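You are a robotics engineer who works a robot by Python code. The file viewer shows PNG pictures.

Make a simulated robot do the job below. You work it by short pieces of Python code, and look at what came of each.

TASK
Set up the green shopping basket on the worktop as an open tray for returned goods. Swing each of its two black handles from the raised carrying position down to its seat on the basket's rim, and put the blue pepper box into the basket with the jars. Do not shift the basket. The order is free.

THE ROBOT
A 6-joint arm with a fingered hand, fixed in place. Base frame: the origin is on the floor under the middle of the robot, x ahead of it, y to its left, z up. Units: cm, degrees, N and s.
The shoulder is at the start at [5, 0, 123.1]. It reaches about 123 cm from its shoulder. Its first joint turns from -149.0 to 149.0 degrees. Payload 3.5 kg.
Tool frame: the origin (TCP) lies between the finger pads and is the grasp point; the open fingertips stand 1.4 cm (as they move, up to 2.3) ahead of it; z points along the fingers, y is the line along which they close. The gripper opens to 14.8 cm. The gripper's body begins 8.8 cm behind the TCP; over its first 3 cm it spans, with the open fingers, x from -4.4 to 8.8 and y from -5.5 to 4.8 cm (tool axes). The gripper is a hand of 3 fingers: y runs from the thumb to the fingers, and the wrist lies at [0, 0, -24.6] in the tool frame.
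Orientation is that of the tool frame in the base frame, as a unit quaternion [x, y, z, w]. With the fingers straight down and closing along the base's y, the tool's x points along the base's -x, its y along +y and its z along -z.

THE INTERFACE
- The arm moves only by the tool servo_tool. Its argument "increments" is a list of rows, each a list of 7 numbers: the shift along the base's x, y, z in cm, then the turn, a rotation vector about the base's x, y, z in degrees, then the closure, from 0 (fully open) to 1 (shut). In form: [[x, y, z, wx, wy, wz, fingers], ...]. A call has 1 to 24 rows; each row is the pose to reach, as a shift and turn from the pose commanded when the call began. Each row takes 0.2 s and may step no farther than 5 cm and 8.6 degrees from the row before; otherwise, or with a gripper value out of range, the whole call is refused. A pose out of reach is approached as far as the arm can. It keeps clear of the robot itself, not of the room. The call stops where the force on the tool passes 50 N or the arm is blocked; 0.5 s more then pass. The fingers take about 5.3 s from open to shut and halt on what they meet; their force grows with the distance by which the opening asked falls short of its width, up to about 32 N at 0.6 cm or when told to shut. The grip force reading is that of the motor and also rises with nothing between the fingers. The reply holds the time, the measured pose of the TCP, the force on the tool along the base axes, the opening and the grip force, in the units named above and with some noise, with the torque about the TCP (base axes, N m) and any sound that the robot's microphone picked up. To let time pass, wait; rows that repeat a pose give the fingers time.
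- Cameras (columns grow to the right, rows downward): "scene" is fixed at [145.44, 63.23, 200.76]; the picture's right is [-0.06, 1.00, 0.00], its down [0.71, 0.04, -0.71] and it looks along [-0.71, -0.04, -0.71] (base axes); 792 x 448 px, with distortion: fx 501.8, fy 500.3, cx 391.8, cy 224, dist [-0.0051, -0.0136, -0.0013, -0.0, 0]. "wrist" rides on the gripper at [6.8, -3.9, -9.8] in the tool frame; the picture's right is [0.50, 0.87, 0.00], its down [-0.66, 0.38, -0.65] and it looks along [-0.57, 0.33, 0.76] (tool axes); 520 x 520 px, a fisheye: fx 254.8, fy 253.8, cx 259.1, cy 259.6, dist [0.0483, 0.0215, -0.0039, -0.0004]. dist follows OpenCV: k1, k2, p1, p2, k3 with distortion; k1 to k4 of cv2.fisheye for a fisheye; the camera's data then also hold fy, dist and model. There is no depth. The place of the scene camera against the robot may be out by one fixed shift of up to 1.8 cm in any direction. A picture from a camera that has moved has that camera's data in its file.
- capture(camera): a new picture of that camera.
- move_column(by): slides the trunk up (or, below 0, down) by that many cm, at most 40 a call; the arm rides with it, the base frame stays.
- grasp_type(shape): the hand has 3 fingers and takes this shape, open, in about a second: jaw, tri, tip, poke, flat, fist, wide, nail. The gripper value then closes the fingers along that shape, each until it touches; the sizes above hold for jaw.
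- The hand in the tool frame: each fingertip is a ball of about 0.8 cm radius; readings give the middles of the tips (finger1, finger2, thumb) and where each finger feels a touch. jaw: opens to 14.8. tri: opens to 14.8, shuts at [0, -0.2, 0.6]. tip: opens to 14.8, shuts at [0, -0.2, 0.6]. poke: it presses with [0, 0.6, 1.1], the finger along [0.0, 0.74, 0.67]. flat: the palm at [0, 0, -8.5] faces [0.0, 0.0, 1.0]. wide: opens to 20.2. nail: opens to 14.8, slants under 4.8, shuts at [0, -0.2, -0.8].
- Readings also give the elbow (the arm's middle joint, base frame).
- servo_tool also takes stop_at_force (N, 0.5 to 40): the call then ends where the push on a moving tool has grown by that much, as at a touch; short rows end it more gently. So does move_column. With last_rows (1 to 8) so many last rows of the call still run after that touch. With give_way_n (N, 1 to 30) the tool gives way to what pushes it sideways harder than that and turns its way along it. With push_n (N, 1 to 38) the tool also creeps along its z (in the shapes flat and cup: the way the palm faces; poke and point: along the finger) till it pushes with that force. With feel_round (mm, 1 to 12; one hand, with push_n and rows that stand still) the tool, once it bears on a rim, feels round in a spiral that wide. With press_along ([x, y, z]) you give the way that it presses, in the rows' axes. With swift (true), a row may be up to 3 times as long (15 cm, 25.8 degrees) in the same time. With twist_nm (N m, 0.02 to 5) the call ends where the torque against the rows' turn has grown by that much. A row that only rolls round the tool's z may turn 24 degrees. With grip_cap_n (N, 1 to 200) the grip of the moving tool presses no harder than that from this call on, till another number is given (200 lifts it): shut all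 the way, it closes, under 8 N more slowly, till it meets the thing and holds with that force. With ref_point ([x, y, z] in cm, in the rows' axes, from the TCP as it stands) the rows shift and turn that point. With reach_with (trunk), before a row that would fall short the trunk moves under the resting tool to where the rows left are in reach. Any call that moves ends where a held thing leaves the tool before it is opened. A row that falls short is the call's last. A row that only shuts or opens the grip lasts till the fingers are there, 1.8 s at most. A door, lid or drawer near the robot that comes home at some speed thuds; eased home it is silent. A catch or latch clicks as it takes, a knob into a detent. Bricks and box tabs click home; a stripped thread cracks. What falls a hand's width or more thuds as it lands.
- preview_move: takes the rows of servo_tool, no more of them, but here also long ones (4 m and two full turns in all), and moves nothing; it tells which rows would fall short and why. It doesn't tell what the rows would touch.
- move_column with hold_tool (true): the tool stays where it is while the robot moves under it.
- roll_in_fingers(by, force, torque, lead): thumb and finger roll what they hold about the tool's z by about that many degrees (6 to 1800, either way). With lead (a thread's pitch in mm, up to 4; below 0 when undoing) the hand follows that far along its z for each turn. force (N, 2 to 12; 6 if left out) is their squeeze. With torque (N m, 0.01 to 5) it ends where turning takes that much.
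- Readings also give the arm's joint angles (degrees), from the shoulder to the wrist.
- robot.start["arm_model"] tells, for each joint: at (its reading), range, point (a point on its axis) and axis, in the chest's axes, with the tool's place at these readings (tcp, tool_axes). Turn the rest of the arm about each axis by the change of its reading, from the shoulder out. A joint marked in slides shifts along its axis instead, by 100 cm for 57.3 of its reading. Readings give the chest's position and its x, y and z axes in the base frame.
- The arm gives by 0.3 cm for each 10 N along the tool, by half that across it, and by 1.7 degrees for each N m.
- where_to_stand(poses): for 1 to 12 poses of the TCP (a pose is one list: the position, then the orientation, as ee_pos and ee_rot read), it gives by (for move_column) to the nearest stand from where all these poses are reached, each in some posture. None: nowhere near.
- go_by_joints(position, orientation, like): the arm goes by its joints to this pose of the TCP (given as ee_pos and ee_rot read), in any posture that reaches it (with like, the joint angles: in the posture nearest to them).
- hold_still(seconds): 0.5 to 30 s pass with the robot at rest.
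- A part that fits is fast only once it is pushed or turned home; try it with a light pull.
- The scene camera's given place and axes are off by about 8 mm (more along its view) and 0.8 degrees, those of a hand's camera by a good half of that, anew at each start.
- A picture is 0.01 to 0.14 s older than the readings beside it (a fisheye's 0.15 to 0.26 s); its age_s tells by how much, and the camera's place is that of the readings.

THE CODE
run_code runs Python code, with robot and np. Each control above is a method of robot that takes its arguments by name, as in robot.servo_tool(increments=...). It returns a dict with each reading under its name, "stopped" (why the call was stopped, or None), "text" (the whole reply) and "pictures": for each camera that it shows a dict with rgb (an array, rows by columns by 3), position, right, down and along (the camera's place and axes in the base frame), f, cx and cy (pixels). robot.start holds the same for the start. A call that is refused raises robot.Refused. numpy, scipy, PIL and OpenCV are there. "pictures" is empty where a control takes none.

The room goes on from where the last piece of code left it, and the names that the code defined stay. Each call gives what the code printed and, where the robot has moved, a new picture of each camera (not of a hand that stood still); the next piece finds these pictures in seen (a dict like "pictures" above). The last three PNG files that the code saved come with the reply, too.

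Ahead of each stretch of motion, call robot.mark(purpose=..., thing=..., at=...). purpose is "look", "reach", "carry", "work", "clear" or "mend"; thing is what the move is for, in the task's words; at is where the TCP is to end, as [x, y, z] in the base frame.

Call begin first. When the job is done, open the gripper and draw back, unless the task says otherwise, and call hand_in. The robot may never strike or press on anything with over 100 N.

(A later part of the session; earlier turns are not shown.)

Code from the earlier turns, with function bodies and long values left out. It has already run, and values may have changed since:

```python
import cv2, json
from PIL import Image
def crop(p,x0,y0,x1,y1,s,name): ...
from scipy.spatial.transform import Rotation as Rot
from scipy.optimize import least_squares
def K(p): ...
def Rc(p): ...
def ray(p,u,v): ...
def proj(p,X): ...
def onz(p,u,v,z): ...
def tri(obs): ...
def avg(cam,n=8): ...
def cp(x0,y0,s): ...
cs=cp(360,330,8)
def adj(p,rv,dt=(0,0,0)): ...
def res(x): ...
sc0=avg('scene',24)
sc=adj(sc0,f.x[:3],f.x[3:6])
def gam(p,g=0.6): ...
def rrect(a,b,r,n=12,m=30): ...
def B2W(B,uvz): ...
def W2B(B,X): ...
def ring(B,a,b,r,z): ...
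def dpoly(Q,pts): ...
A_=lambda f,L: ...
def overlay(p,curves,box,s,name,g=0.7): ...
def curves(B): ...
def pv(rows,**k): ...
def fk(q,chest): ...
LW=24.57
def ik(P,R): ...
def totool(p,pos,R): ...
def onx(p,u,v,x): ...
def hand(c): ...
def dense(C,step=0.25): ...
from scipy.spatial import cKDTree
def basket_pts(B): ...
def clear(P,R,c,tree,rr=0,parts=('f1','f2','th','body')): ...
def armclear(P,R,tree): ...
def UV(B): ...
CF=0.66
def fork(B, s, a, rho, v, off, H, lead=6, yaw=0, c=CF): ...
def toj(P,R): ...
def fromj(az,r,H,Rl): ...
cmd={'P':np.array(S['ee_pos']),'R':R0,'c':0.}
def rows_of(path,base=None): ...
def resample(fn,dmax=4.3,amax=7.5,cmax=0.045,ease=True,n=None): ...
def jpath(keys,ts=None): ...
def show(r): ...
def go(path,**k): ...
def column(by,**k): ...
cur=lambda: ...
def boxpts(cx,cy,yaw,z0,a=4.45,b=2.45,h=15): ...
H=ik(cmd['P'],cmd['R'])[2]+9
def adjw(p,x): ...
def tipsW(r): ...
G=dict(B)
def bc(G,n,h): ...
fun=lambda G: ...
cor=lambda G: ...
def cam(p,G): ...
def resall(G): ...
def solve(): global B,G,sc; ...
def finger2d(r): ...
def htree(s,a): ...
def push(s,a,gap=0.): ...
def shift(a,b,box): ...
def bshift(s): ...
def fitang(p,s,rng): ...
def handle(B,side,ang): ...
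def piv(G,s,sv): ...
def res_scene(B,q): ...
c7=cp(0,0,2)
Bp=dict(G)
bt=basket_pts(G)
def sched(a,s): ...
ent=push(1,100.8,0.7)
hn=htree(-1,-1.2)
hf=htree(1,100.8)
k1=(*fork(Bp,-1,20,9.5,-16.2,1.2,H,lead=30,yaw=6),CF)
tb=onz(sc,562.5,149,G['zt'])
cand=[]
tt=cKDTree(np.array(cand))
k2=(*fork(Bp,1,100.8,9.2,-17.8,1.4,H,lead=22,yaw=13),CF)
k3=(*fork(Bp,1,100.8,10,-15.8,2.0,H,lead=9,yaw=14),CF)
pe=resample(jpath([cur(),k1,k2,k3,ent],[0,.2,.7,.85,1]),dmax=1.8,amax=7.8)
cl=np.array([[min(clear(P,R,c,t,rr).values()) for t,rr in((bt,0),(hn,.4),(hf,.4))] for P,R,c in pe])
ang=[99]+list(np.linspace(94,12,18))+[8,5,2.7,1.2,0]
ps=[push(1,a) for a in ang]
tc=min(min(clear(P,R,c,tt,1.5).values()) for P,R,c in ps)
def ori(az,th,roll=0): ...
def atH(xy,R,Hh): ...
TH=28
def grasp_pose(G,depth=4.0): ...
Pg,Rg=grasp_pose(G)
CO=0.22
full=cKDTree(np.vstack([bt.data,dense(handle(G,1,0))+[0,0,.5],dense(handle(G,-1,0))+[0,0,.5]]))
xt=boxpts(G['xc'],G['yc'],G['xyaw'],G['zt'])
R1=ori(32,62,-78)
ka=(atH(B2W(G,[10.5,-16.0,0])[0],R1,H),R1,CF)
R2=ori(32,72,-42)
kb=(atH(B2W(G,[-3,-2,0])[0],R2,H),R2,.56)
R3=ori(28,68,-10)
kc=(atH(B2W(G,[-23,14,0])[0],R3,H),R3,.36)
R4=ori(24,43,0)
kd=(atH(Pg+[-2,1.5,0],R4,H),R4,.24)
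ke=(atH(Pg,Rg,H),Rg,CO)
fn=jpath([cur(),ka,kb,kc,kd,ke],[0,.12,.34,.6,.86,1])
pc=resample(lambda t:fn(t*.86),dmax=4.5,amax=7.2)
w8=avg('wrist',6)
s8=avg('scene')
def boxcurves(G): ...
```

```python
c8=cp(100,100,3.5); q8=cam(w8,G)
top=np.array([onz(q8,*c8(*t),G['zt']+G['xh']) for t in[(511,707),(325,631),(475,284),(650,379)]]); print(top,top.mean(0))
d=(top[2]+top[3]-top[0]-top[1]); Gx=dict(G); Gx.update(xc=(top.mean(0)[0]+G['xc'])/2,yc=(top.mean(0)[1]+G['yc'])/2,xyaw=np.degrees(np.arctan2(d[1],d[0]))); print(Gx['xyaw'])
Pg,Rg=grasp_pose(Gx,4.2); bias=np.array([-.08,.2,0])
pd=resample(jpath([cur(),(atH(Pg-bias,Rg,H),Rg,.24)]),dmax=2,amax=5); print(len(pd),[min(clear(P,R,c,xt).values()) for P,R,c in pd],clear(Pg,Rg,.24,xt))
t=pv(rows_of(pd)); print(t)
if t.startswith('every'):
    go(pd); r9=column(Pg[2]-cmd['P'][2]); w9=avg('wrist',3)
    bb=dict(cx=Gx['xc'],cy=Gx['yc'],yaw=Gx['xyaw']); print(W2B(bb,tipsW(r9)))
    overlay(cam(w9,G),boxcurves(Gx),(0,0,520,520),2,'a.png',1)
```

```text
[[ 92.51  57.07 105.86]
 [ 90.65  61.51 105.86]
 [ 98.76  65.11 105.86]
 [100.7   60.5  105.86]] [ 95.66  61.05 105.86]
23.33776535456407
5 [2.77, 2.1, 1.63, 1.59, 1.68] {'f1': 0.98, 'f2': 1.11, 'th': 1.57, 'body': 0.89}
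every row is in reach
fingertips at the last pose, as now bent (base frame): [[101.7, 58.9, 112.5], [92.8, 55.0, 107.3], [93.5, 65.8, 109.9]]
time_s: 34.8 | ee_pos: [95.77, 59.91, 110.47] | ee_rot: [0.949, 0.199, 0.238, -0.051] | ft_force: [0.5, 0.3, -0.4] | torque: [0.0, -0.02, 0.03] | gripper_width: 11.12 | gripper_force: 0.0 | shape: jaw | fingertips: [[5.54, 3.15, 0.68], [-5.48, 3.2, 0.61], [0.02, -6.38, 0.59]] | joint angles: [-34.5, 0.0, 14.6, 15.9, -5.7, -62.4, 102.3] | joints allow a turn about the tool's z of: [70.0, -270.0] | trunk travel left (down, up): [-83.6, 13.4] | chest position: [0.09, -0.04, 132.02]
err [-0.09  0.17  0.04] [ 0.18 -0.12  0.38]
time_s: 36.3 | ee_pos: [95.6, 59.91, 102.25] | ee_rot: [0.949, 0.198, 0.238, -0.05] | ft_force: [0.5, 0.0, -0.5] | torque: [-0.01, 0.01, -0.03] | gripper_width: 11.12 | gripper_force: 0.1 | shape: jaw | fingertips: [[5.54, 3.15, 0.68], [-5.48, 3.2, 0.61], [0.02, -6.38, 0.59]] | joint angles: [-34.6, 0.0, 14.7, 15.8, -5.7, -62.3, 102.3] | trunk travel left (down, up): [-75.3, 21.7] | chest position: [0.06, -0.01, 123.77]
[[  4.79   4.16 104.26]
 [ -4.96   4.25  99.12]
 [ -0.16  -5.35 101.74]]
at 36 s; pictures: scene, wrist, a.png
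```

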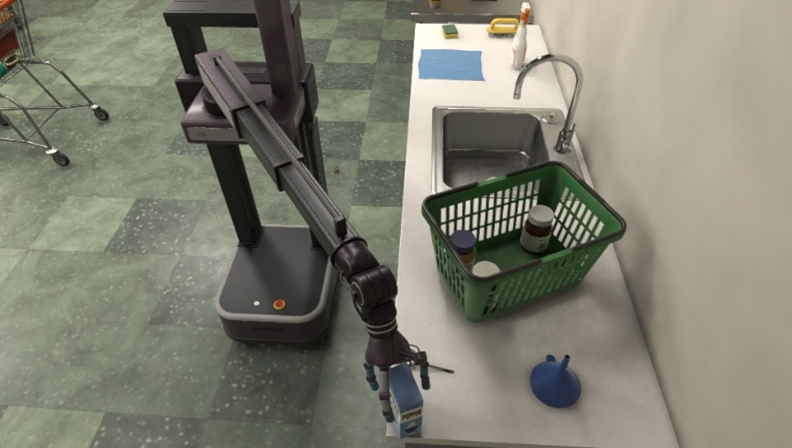

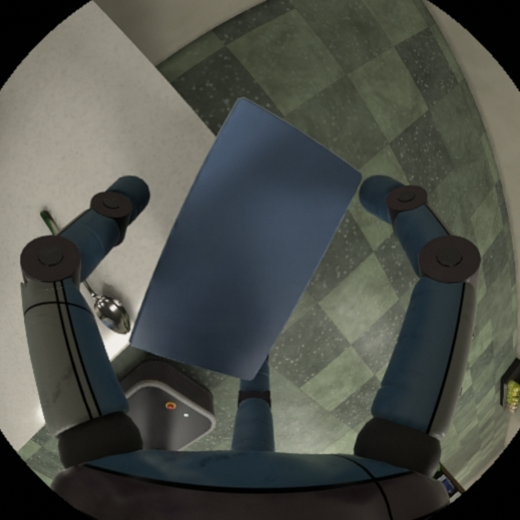

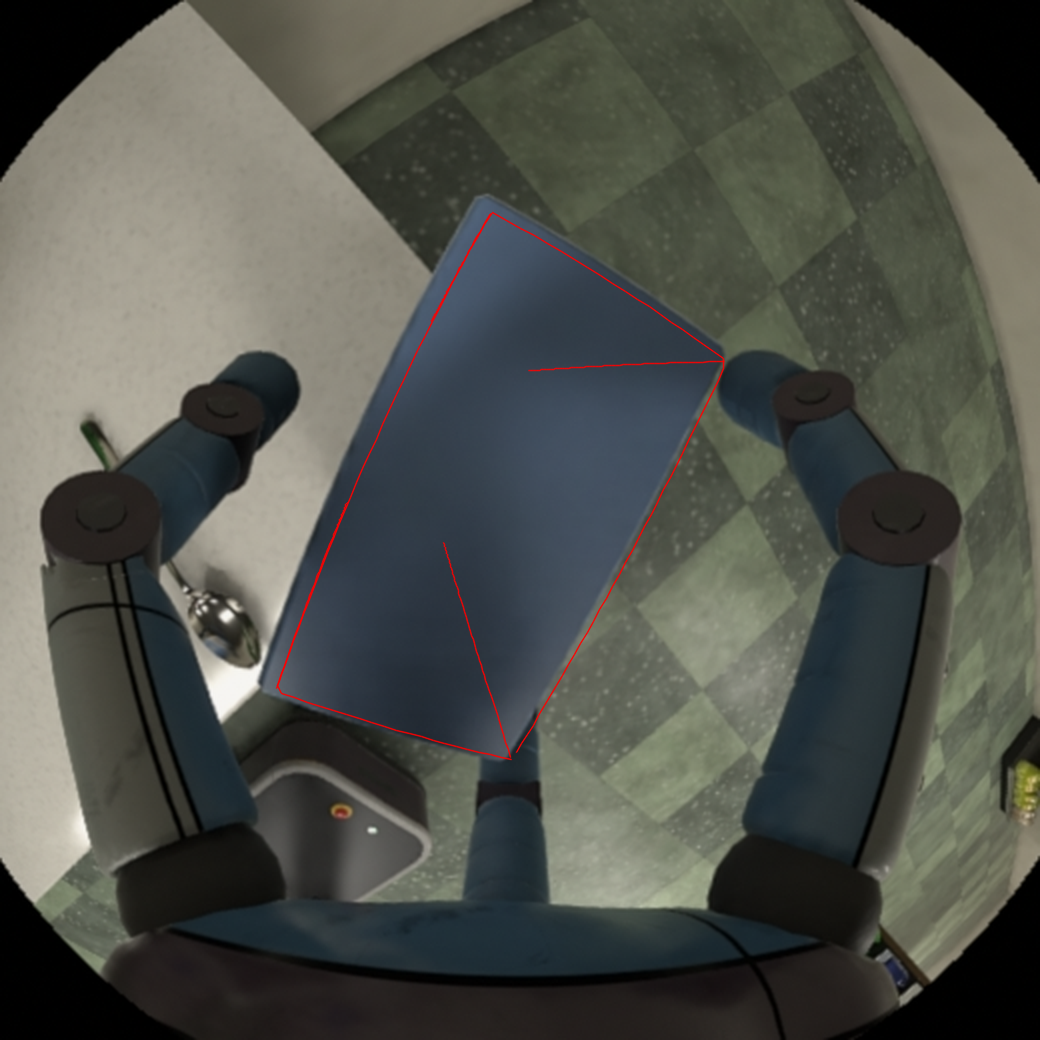

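```python
P,R,c=cur()
r10=go([(P,R,1.0),(P,R,1.0)],grip_cap_n=12); w10=avg('wrist',3); s10=avg('scene',4)
print(W2B(bb,tipsW(r10)))
overlay(cam(w10,G),boxcurves(Gx),(0,0,520,520),2,'a.png',.8)
overlay(cam(s10,G),boxcurves(Gx),(350,330,460,448),8,'b.png',.8)
```

```text
time_s: 41.7 | ee_pos: [95.61, 59.92, 102.2] | ee_rot: [0.95, 0.199, 0.238, -0.05] | ft_force: [0.2, 0.1, 0.5] | mean force: [0.06, -0.03, 0.12] | torque: [-0.04, 0.04, 0.03] | gripper_width: 4.28 | gripper_force: 11.7 | shape: jaw | fingertips: [[0.76, 0.74, 0.25], [-1.0, 0.68, 0.35], [0.01, -4.08, 0.47]] | joint angles: [-34.6, 0.0, 14.7, 15.8, -5.8, -62.4, 102.3] | joints allow a turn about the tool's z of: [70.0, -270.0] | trunk travel left (down, up): [-75.3, 21.7] | chest position: [0.08, 0.01, 123.77]
err [-0.25  0.18  0.05] [ 0.07 -0.12  0.33]
[[  0.37   1.77 102.34]
 [ -1.13   1.71 101.42]
 [ -0.21  -3.05 101.79]]
at 42 s; pictures: scene, wrist, a.png, b.png
```

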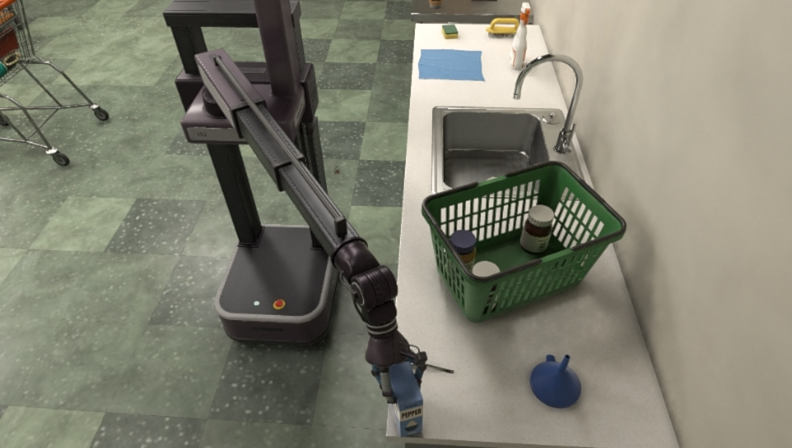

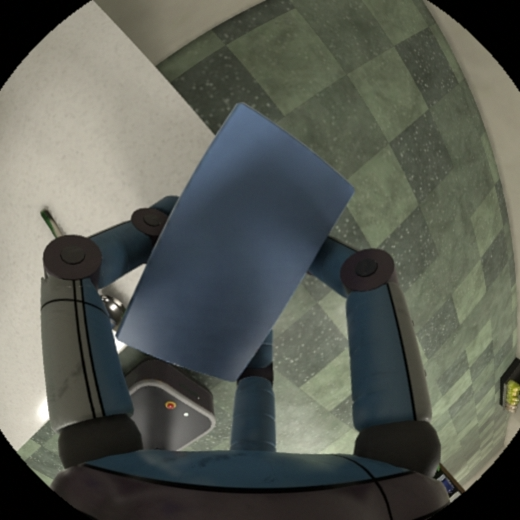

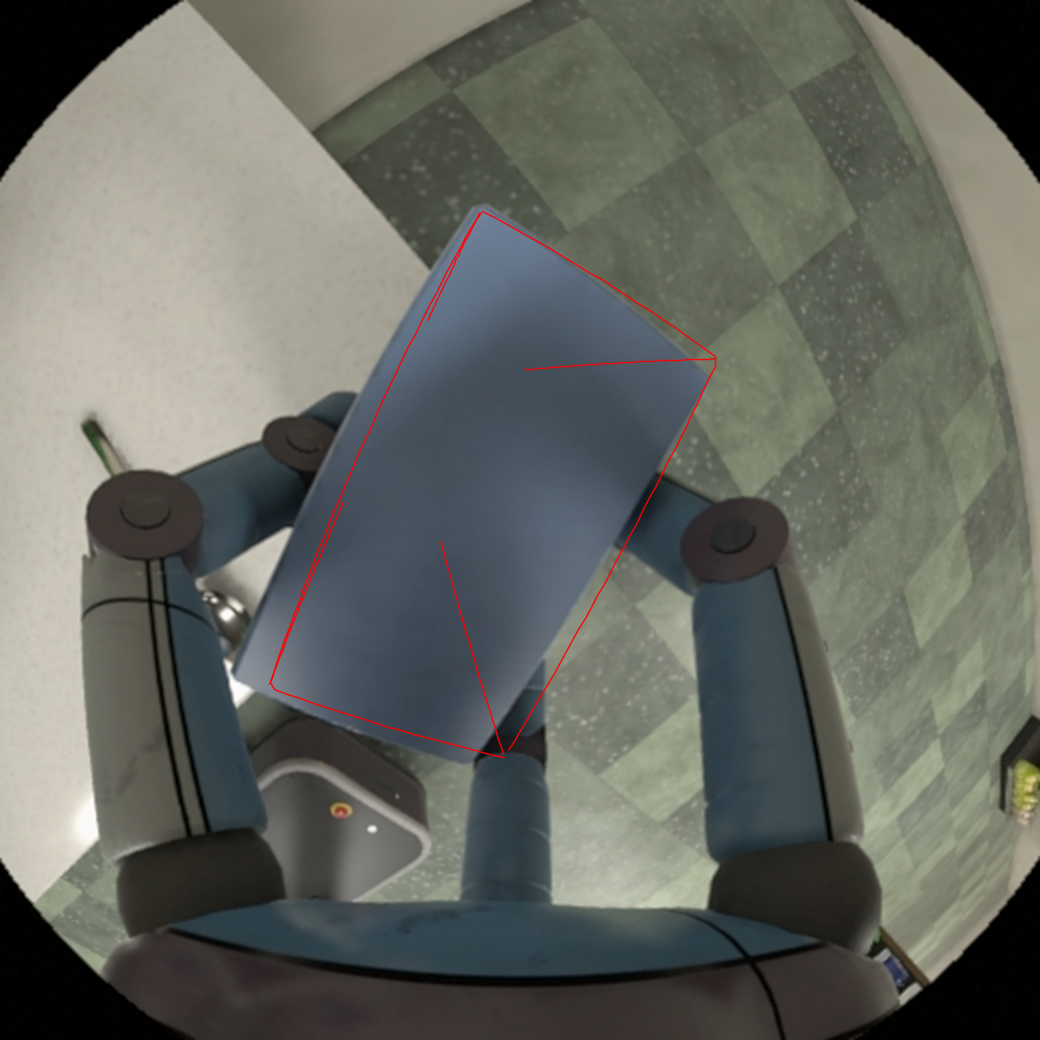

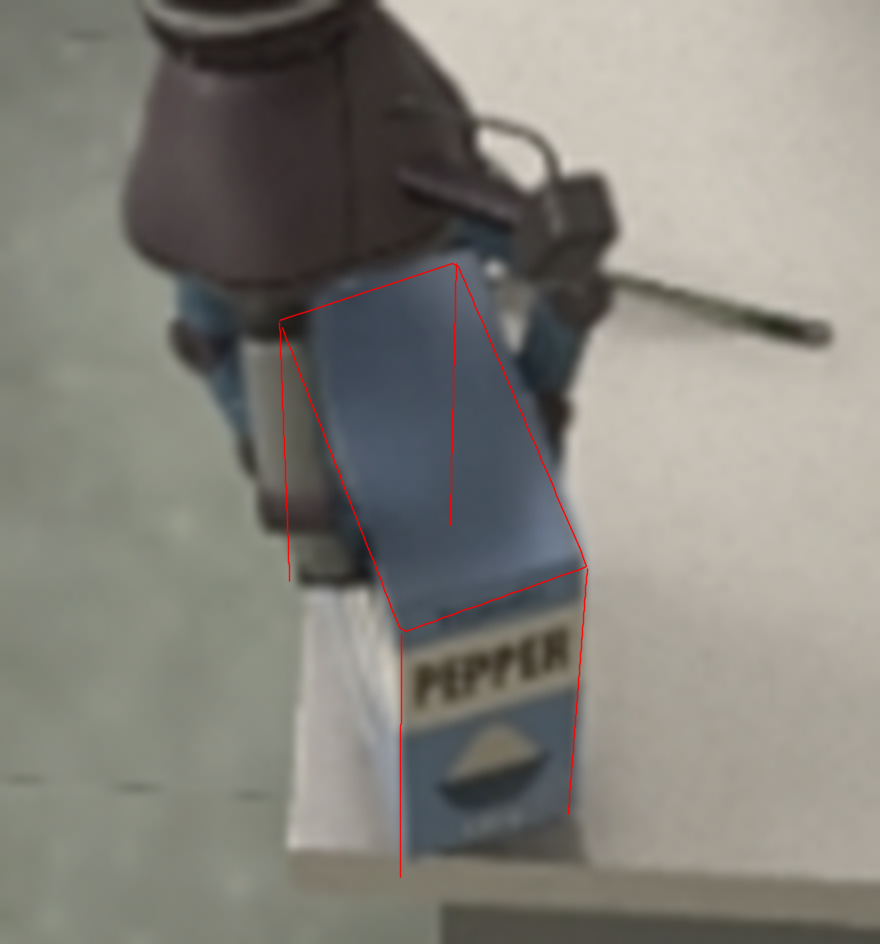

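```python
print({k:v for k,v in r10.items() if k not in('pictures','text')})
print(robot.capture(camera='wrist')['text'])
w10=avg('wrist',10); s10=avg('scene',16)
crop(gam(w10,.6),40,80,440,440,3,'a.png'); crop(gam(s10,.65),355,345,445,448,11,'b.png')
def boxpose(obs,x0):
    def corners(x,n,h):
        su,sv=dict(A=(-1,-1),B=(-1,1),C=(1,1),D=(1,-1))[n]
        return x[:3]+Rot.from_euler('ZYX',x[3:6],degrees=True).apply([su*4.45,sv*2.46,h-7.42])
    f=least_squares(lambda x:np.concatenate([(proj(cam(p,G),corners(x,n,h))[0]-o)/s for p,n,h,o,s in obs]),x0); print(f.x,f.fun); return f.x
xa=boxpose([(w9,n,14.84,c7(*o),2) for n,o in zip('ABCD',[(507,760),(258,686),(482,193),(727,352)])]+[(sc0,'D',0,cs(325,872),.6),(sc0,'D',7.89,cs(323,752),.6),(sc0,'C',7.89,cs(497,690),.6)],[95.6,61,98.4,23,0,0])
c10=cp(350,330,8)
xb=boxpose([(w10,n,14.84,c7(*o),2) for n,o in zip('ABCD',[(472,765),(231,672),(481,203),(709,376)])]+[(s10,'D',0,c10(411,858),.6),(s10,'D',7.89,c10(406,738),.6),(s10,'C',7.89,c10(580,688),.6)],[95.6,61,98.4,23,0,0])
```

```text
{'stopped': None, 'time_s': 41.7, 'ee_pos': [95.61, 59.92, 102.2], 'ee_rot': [0.95, 0.199, 0.238, -0.05], 'ft_force': [0.2, 0.1, 0.5], 'mean force': [0.06, -0.03, 0.12], 'torque': [-0.04, 0.04, 0.03], 'gripper_width': 4.28, 'gripper_force': 11.7, 'shape': 'jaw', 'fingertips': [[0.76, 0.74, 0.25], [-1.0, 0.68, 0.35], [0.01, -4.08, 0.47]], 'joint angles': [-34.6, 0.0, 14.7, 15.8, -5.8, -62.4, 102.3], 'elbow': [76.92, 49.42, 123.94], "joints allow a turn about the tool's z of": [70.0, -270.0], 'trunk travel left (down, up)': [-75.3, 21.7], 'chest position': [0.08, 0.01, 123.77], 'chest axes': [[1.0, 0.0001, -0.0001], [-0.0001, 1.0, -0.0002], [0.0001, 0.0002, 1.0]]}
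taken
[95.56 61.2  98.6  22.87  0.6  -0.49] [-0.41  0.33  0.46 -0.17  0.46  0.46  0.02 -0.33 -0.92  0.15  0.39 -0.19
  1.59 -0.41]
[95.21 61.47 98.48 18.95  0.53  1.63] [-0.76 -0.91 -0.03  0.87  0.37  0.38  0.27 -0.68 -0.53  0.02 -0.85  0.24
  1.18 -0.5 ]
at 42 s; pictures: a.png, b.png
```

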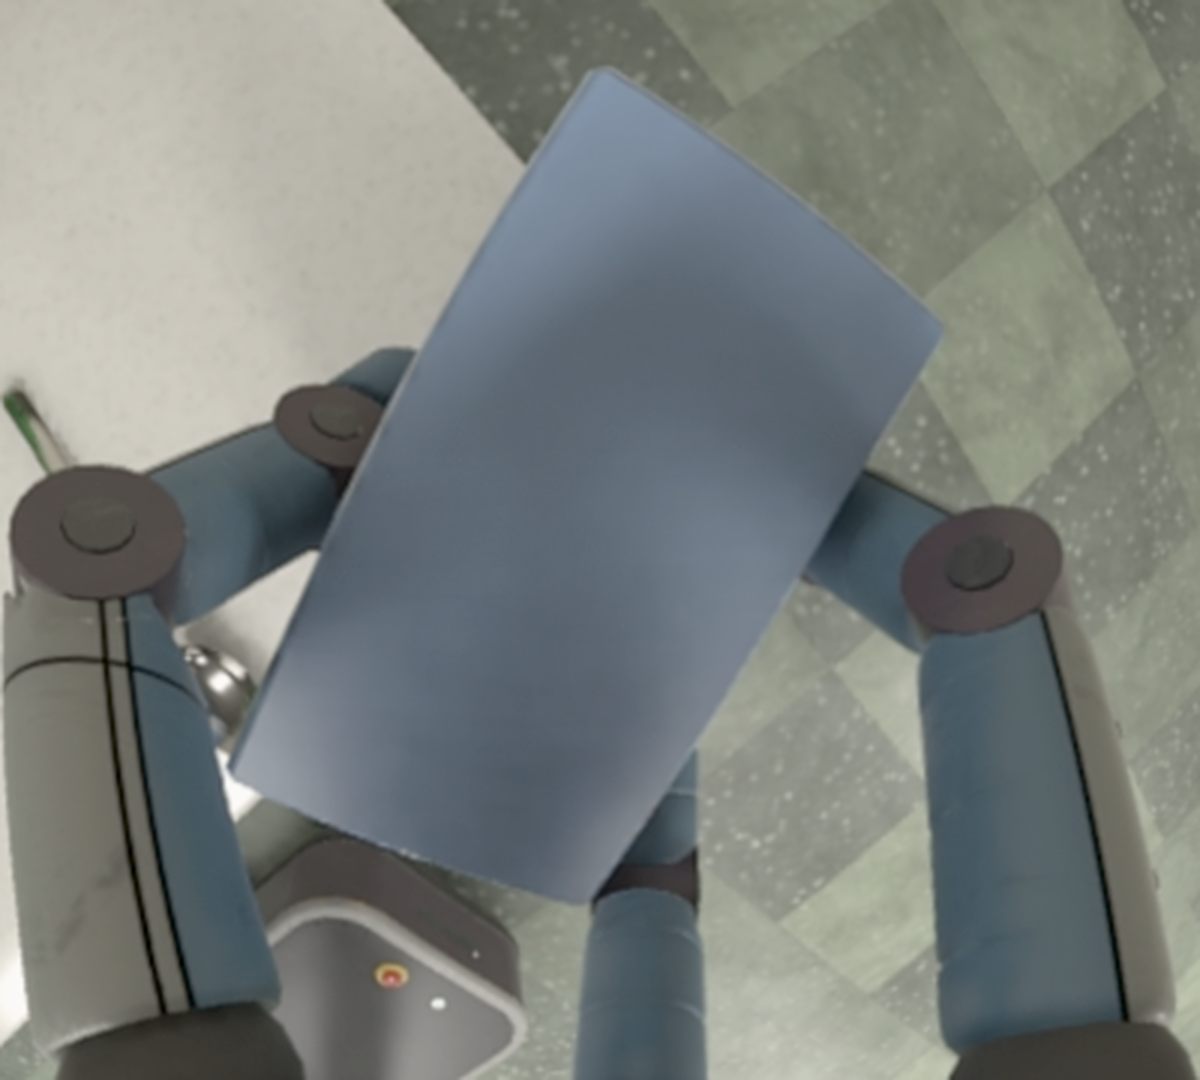

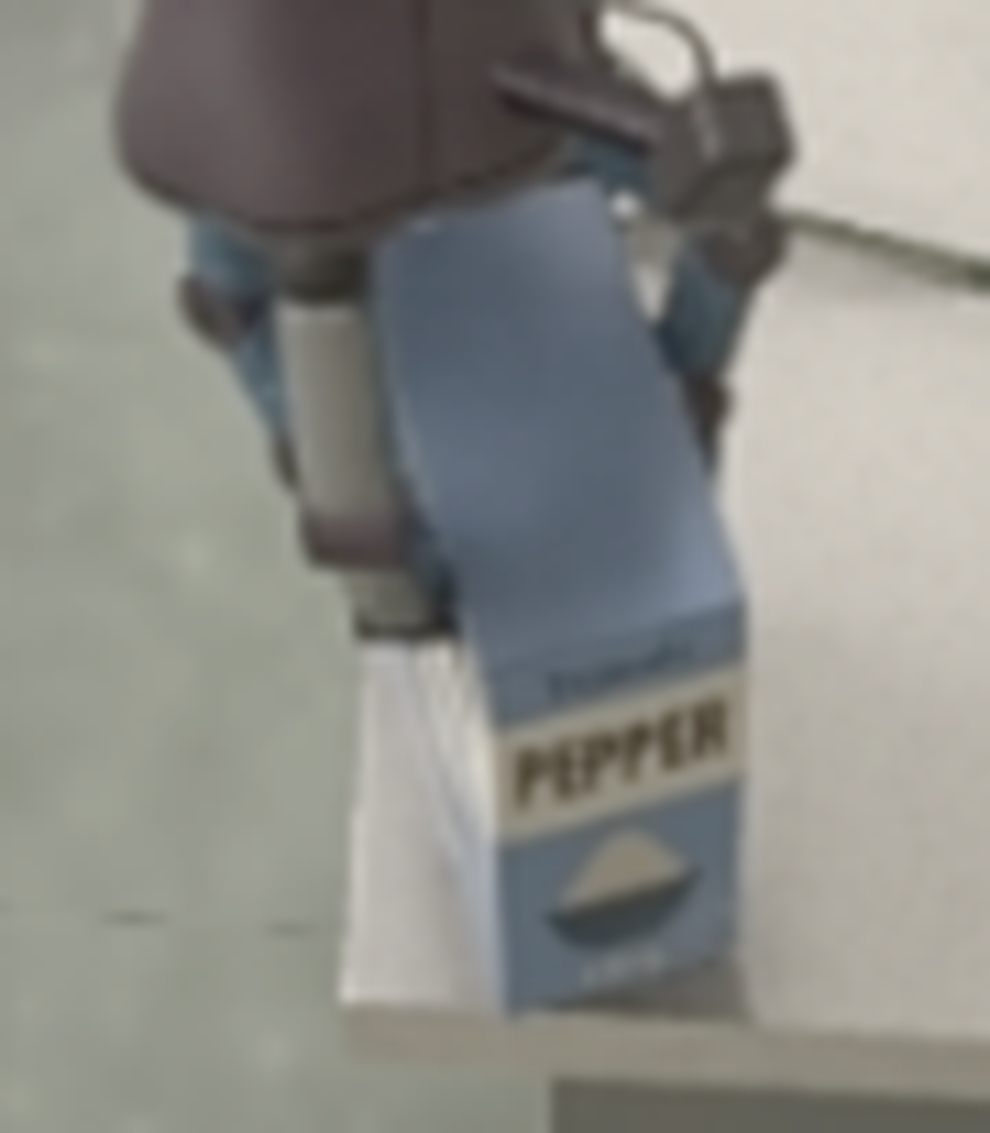

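```python
def topview(p,x,name=None):
    R=Rot.from_euler('ZYX',x[3:6],degrees=True); a,b=np.meshgrid(np.arange(-6,6,.01),np.arange(-3.5,3.5,.01))
    X=x[:3]+R.apply(np.c_[a.ravel(),-b.ravel(),np.full(a.size,7.42)]); Q=proj(cam(p,G),X).astype(np.float32)
    im=cv2.remap(gam(p,.6),Q[:,0].reshape(a.shape),Q[:,1].reshape(a.shape),cv2.INTER_CUBIC)
    cv2.rectangle(im,(155,104),(1045,596),(255,0,0),1); return im
Image.fromarray(np.vstack([topview(w9,xa),topview(w10,xb)])).save('a.png')
```

```text
at 42 s; pictures: a.png
```

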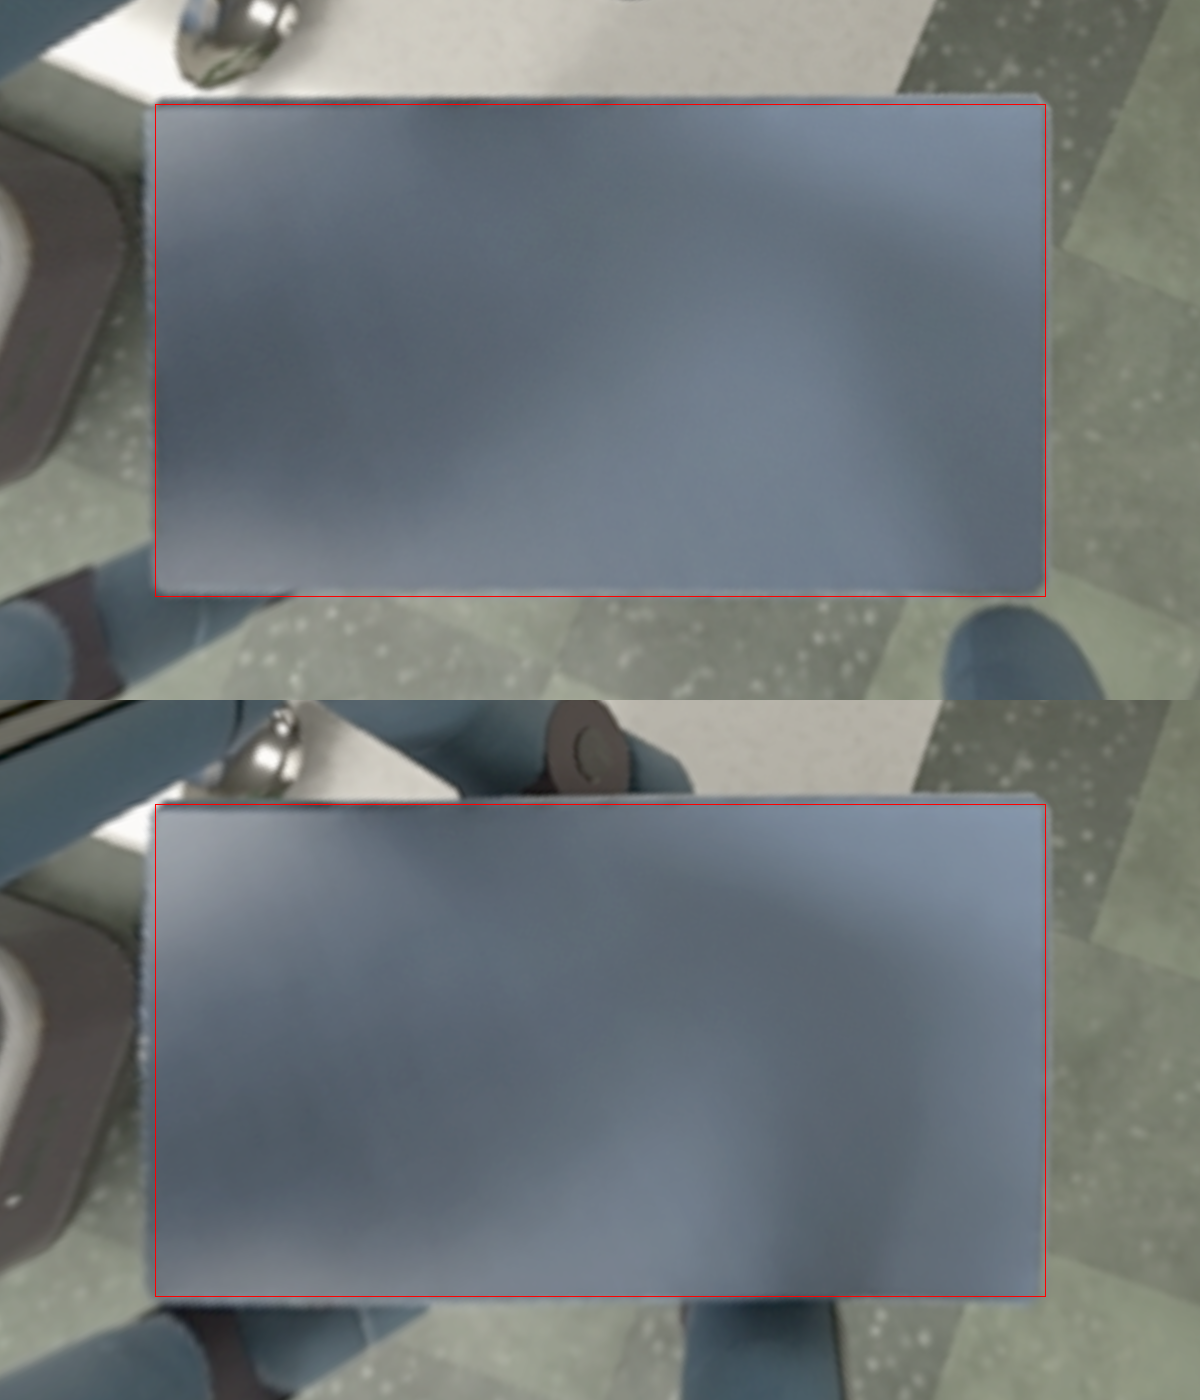

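```python
r11=robot.hold_still(seconds=0.5); show(r11)
Rb=Rot.from_euler('ZYX',xb[3:6],degrees=True); print(Rb.inv().apply(tipsW(r11)-xb[:3]))
```

```text
time_s: 42.3 | ee_pos: [95.63, 59.9, 102.21] | ee_rot: [0.95, 0.199, 0.238, -0.05] | ft_force: [0.8, -0.9, -0.2] | mean force: [0.36, -0.48, -0.05] | torque: [-0.06, -0.03, 0.03] | gripper_width: 4.01 | gripper_force: 12.2 | shape: jaw | fingertips: [[0.71, 0.71, 0.3], [-0.91, 0.71, 0.25], [0.0, -4.07, 0.5]] | joint angles: [-34.6, 0.0, 14.7, 15.8, -5.8, -62.4, 102.3] | trunk travel left (down, up): [-75.3, 21.7] | chest position: [0.08, 0.0, 123.77]
[[ 0.68 -2.15  3.87]
 [-0.76 -2.29  3.14]
 [-0.24  2.55  3.22]]
at 42 s; pictures: scene, wrist
```

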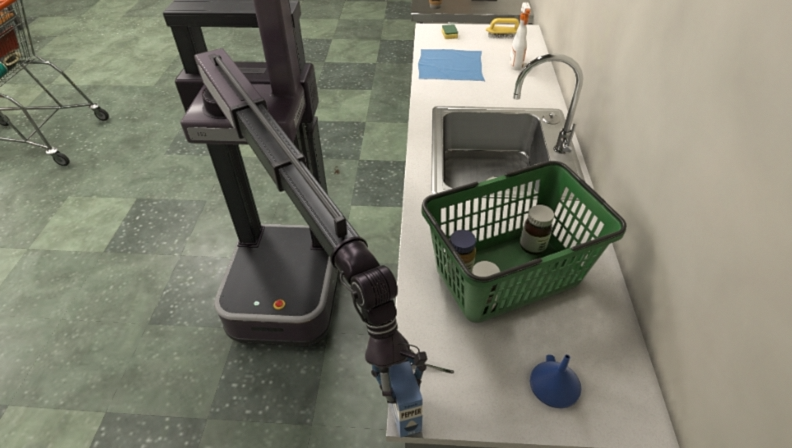

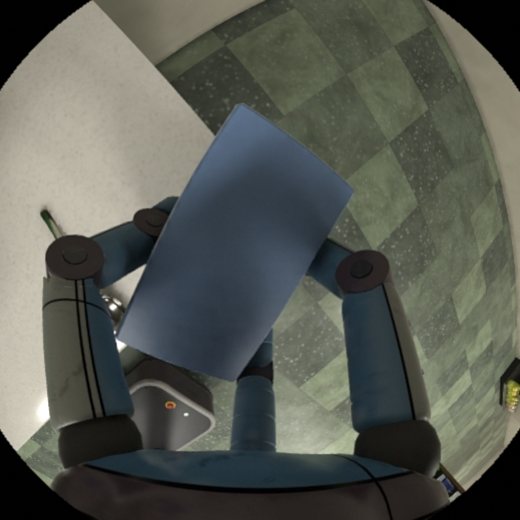

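```python
P,R,c=cur()
r12=go([(P,R,1.0)],grip_cap_n=7)
Pp=B2W(G,[0,1,102.7])[0]
robot.mark(purpose='carry',thing='blue pepper box',at=[float(v) for v in Pp])
r13=column(1.5); w13=avg('wrist',3); s13=avg('scene',8)
crop(gam(s13,.65),355,345,445,448,9,'b.png')
```

```text
time_s: 43.1 | ee_pos: [95.61, 59.89, 102.23] | ee_rot: [0.95, 0.199, 0.238, -0.05] | ft_force: [0.7, -0.1, -0.2] | mean force: [0.31, -0.29, -0.11] | torque: [-0.06, -0.03, -0.01] | gripper_width: 3.82 | gripper_force: 7.8 | shape: jaw | fingertips: [[0.76, 0.7, 0.47], [-0.88, 0.66, 0.3], [-0.03, -4.02, 0.56]] | joint angles: [-34.6, 0.0, 14.7, 15.8, -5.8, -62.4, 102.3] | joints allow a turn about the tool's z of: [70.0, -270.0] | trunk travel left (down, up): [-75.3, 21.7] | chest position: [0.07, -0.01, 123.77]
err [-0.25  0.15  0.08] [ 0.07 -0.12  0.33]
time_s: 44.0 | ee_pos: [95.69, 59.93, 103.72] | ee_rot: [0.95, 0.199, 0.238, -0.05] | ft_force: [-0.3, 0.4, -1.9] | torque: [-0.02, 0.01, 0.0] | gripper_width: 3.74 | gripper_force: 6.7 | shape: jaw | fingertips: [[0.58, 0.76, 0.46], [-0.94, 0.68, 0.47], [-0.03, -4.02, 0.56]] | joint angles: [-34.6, 0.0, 14.7, 15.8, -5.8, -62.4, 102.3] | trunk travel left (down, up): [-76.8, 20.2] | chest position: [-0.01, -0.07, 125.13]
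at 44 s; pictures: scene, wrist, b.png
```

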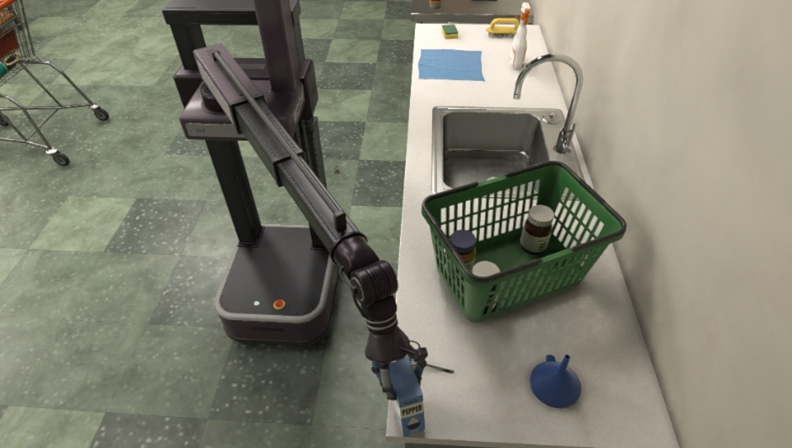

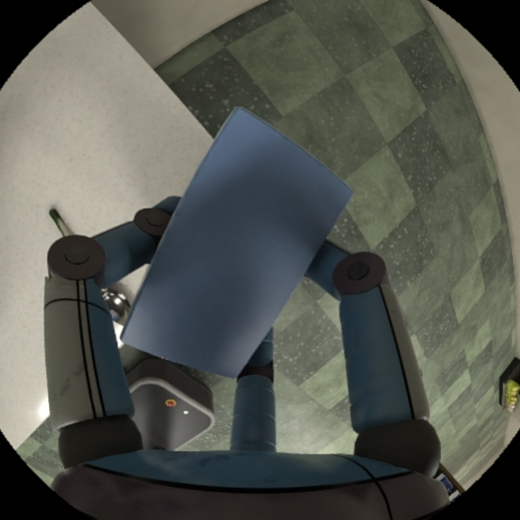

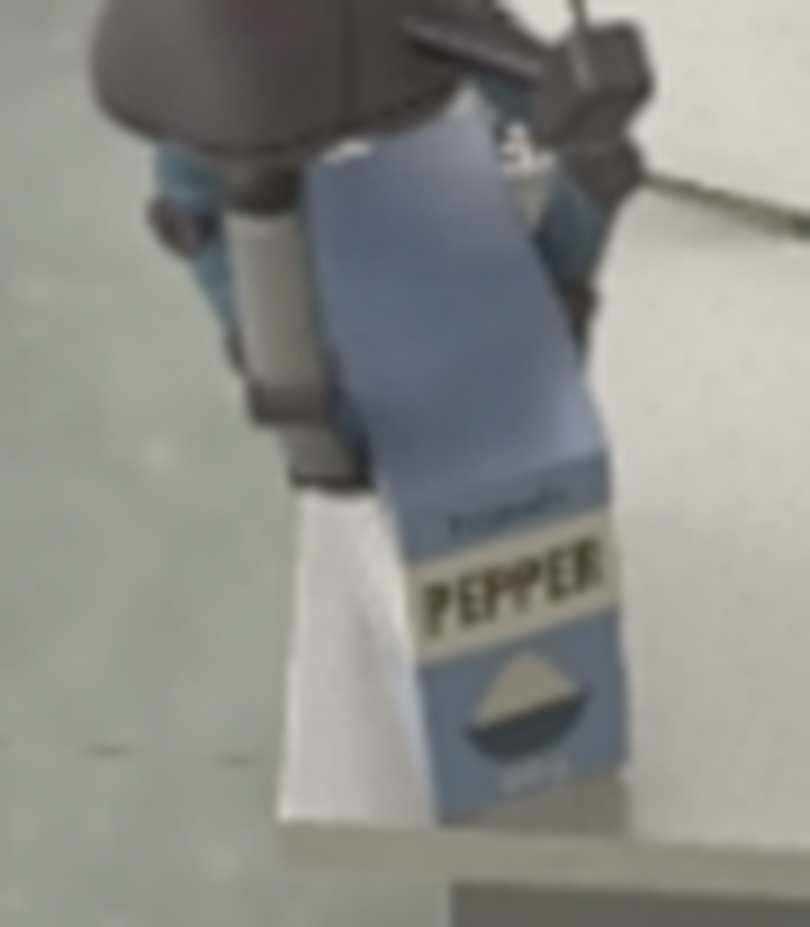

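```python
crop(gam(w13,.6),100,80,380,400,3.5,'a.png')
c13=cp(355,345,9)
xc_=boxpose([(w13,n,14.84,o,2) for n,o in zip('ABCD',[(237,378),(120,341),(238,106),(353,190)])]+[(s13,'D',0,c13(441,828),.6),(s13,'C',0,c13(630,766),.6),(s13,'D',7.89,c13(420,668),.6),(s13,'C',7.89,c13(618,602),.6),(s13,'D',12.59,c13(405,566),.6),(s13,'C',12.59,c13(611,502),.6)],[95.6,61,100,23,0,0])
Rb=Rot.from_euler('ZYX',xc_[3:6],degrees=True); print(Rb.inv().apply(tipsW(r13)-xc_[:3]))
```

```text
[95.38 61.63 99.88 20.27 -2.92  2.29] [-0.82  0.75  0.13  0.47 -0.27  1.12  1.13  0.7  -1.06 -0.08  0.4  -0.6
 -0.22  0.98  1.53  0.79  0.58  1.34  2.12  0.54]
[[ 0.67 -2.27  3.77]
 [-0.71 -2.29  3.12]
 [-0.12  2.46  3.25]]
at 44 s; pictures: a.png
```

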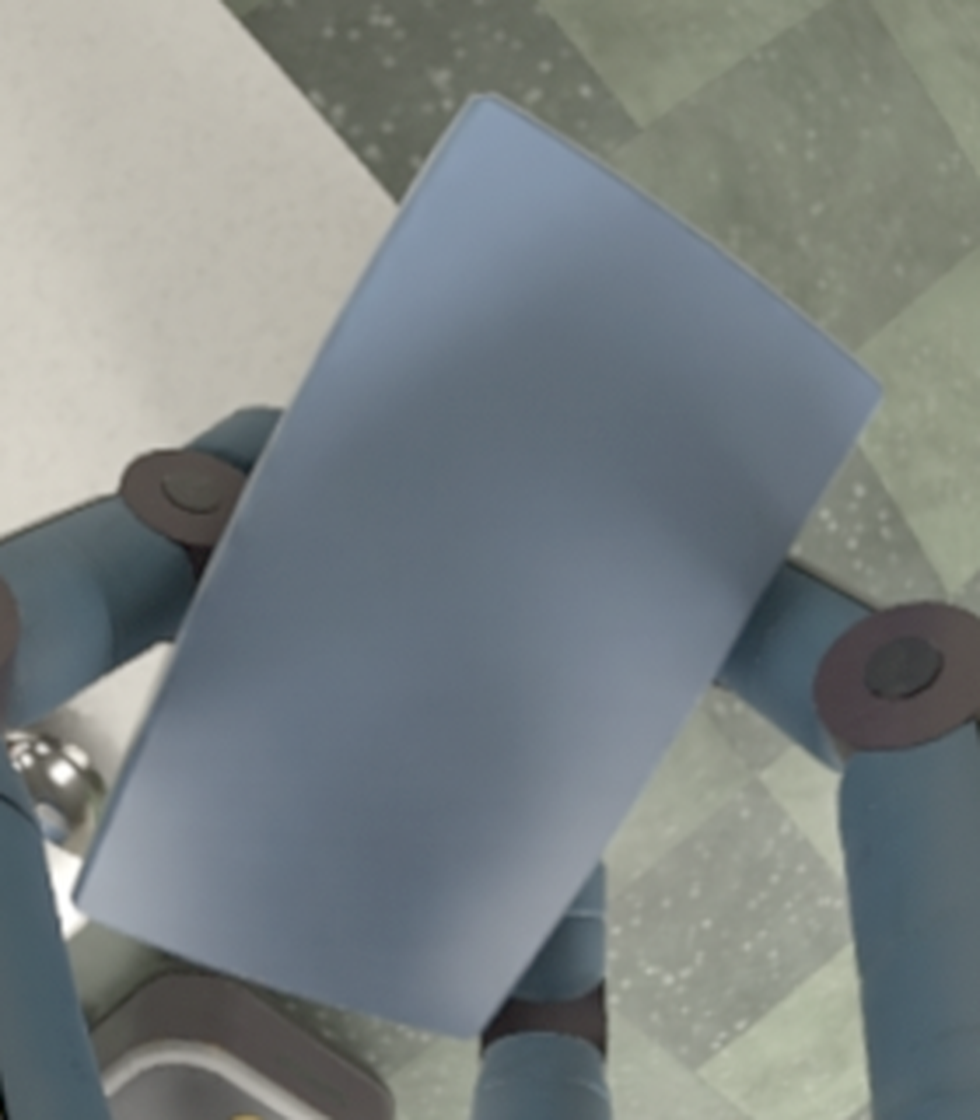

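```python
P13=np.array(r13['ee_pos']); R13=Rot.from_quat(r13['ee_rot'])
bl=boxpts(0,0,0,-7.42,4.45,2.46,14.84).data[::3]; boxT=R13.inv().apply(xc_[:3]+Rb.apply(bl)-P13)
def boxclear(P,R,t=None): return round(float((t or full).query(P+R.apply(boxT))[0].min()),2)
H2=ik(cmd['P'],cmd['R'])[2]+20; k0=(cmd['P']+[0,0,20],cmd['R'],1.)
Rp=ori(27,26.5); Pp=atH(B2W(G,[-.3,1,0])[0],Rp,H2)
Ra=ori(25,53); Rb_=ori(27,52)
fn=jpath([k0,(atH(B2W(G,[-27,16.5,0])[0],Ra,H2),Ra,1.),(atH(B2W(G,[-13,5.5,0])[0],Rb_,H2),Rb_,1.),(Pp,Rp,1.)],[0,.38,.68,1])
pk=resample(fn,dmax=3.2,amax=4.5); cl=np.array([[boxclear(P,R),min(clear(P,R,.7,full).values()),ik(P,R)[1]] for P,R,c in pk]); print(len(pk)); print(cl.T)
t=pv(rows_of(pk,dict(P=k0[0],R=k0[1]))); print(t)
if t.startswith('every') and cl[:,0].min()>2.5:
    r14=column(20); w14=avg('wrist',2)
    d=np.abs(w14['rgb'][200:300,180:280].astype(float).mean((0,1))-w13['rgb'][200:300,180:280].mean((0,1))); m=w14['rgb'][200:300,180:280].mean((0,1)); print(m)
    if not r14['stopped'] and r14['fingertips'][2][1]<-3.3 and m[2]>m[0]+12:
        r15=go(pk); w15=avg('wrist',6); s15=avg('scene',10); bshift(s15)
        crop(gam(s15,.7),410,100,640,330,5,'a.png'); crop(gam(w15,.7),0,0,520,520,2,'b.png')
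```

```text
21
[[19.93 18.65 17.06 15.3  13.31 11.33  9.35  7.14  4.91  3.69  3.46  4.47
   5.52  6.15  5.86  4.96  5.03  5.37  6.29  7.1   7.53]
 [23.06 21.93 20.69 19.55 18.57 17.65 16.51 15.05 13.63 12.68 12.27 12.29
  12.67 13.35 14.   14.75 14.7  13.89 13.25 12.85 12.7 ]
 [96.56 94.96 93.06 91.13 89.2  87.5  86.09 84.98 84.15 83.42 82.77 82.21
  81.77 81.56 82.36 84.02 85.85 87.75 89.72 91.44 92.36]]
every row is in reach
fingertips at the last pose, as now bent (base frame): [[55.4, 88.0, 103.2], [54.2, 87.4, 102.6], [52.8, 92.0, 102.8]]
time_s: 47.0 | ee_pos: [95.64, 59.91, 123.62] | ee_rot: [0.949, 0.199, 0.238, -0.05] | ft_force: [1.3, -1.1, -1.1] | torque: [-0.05, -0.03, -0.01] | gripper_width: 3.74 | gripper_force: 7.0 | shape: jaw | fingertips: [[0.58, 0.76, 0.46], [-0.94, 0.68, 0.47], [-0.03, -4.02, 0.56]] | joint angles: [-34.6, 0.0, 14.7, 15.8, -5.8, -62.3, 102.3] | trunk travel left (down, up): [-96.8, 0.2] | chest position: [0.05, 0.02, 145.17]
[56.97 67.99 80.77]
time_s: 51.9 | ee_pos: [54.12, 88.53, 123.33] | ee_rot: [0.946, 0.23, 0.222, -0.053] | ft_force: [0.9, 0.1, -1.2] | torque: [-0.03, -0.01, 0.0] | gripper_width: 3.74 | gripper_force: 7.5 | shape: jaw | fingertips: [[0.55, 0.66, 0.52], [-0.83, 0.74, 0.31], [-0.03, -4.02, 0.56]] | joint angles: [-64.7, 0.0, 13.4, 14.3, -16.9, -69.5, 130.5] | joints allow a turn about the tool's z of: [40.0, -300.0] | trunk travel left (down, up): [-96.8, 0.2] | chest position: [0.08, -0.02, 145.31]
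err [-0.42  0.27 -0.02] [-0.15  0.05  0.31]
basket shift px [array([ 0.39, -1.32], dtype=float32), array([ 0.08, -0.1 ], dtype=float32), array([-0.26, -0.85], dtype=float32)]
at 52 s; pictures: scene, wrist, a.png, b.png
```

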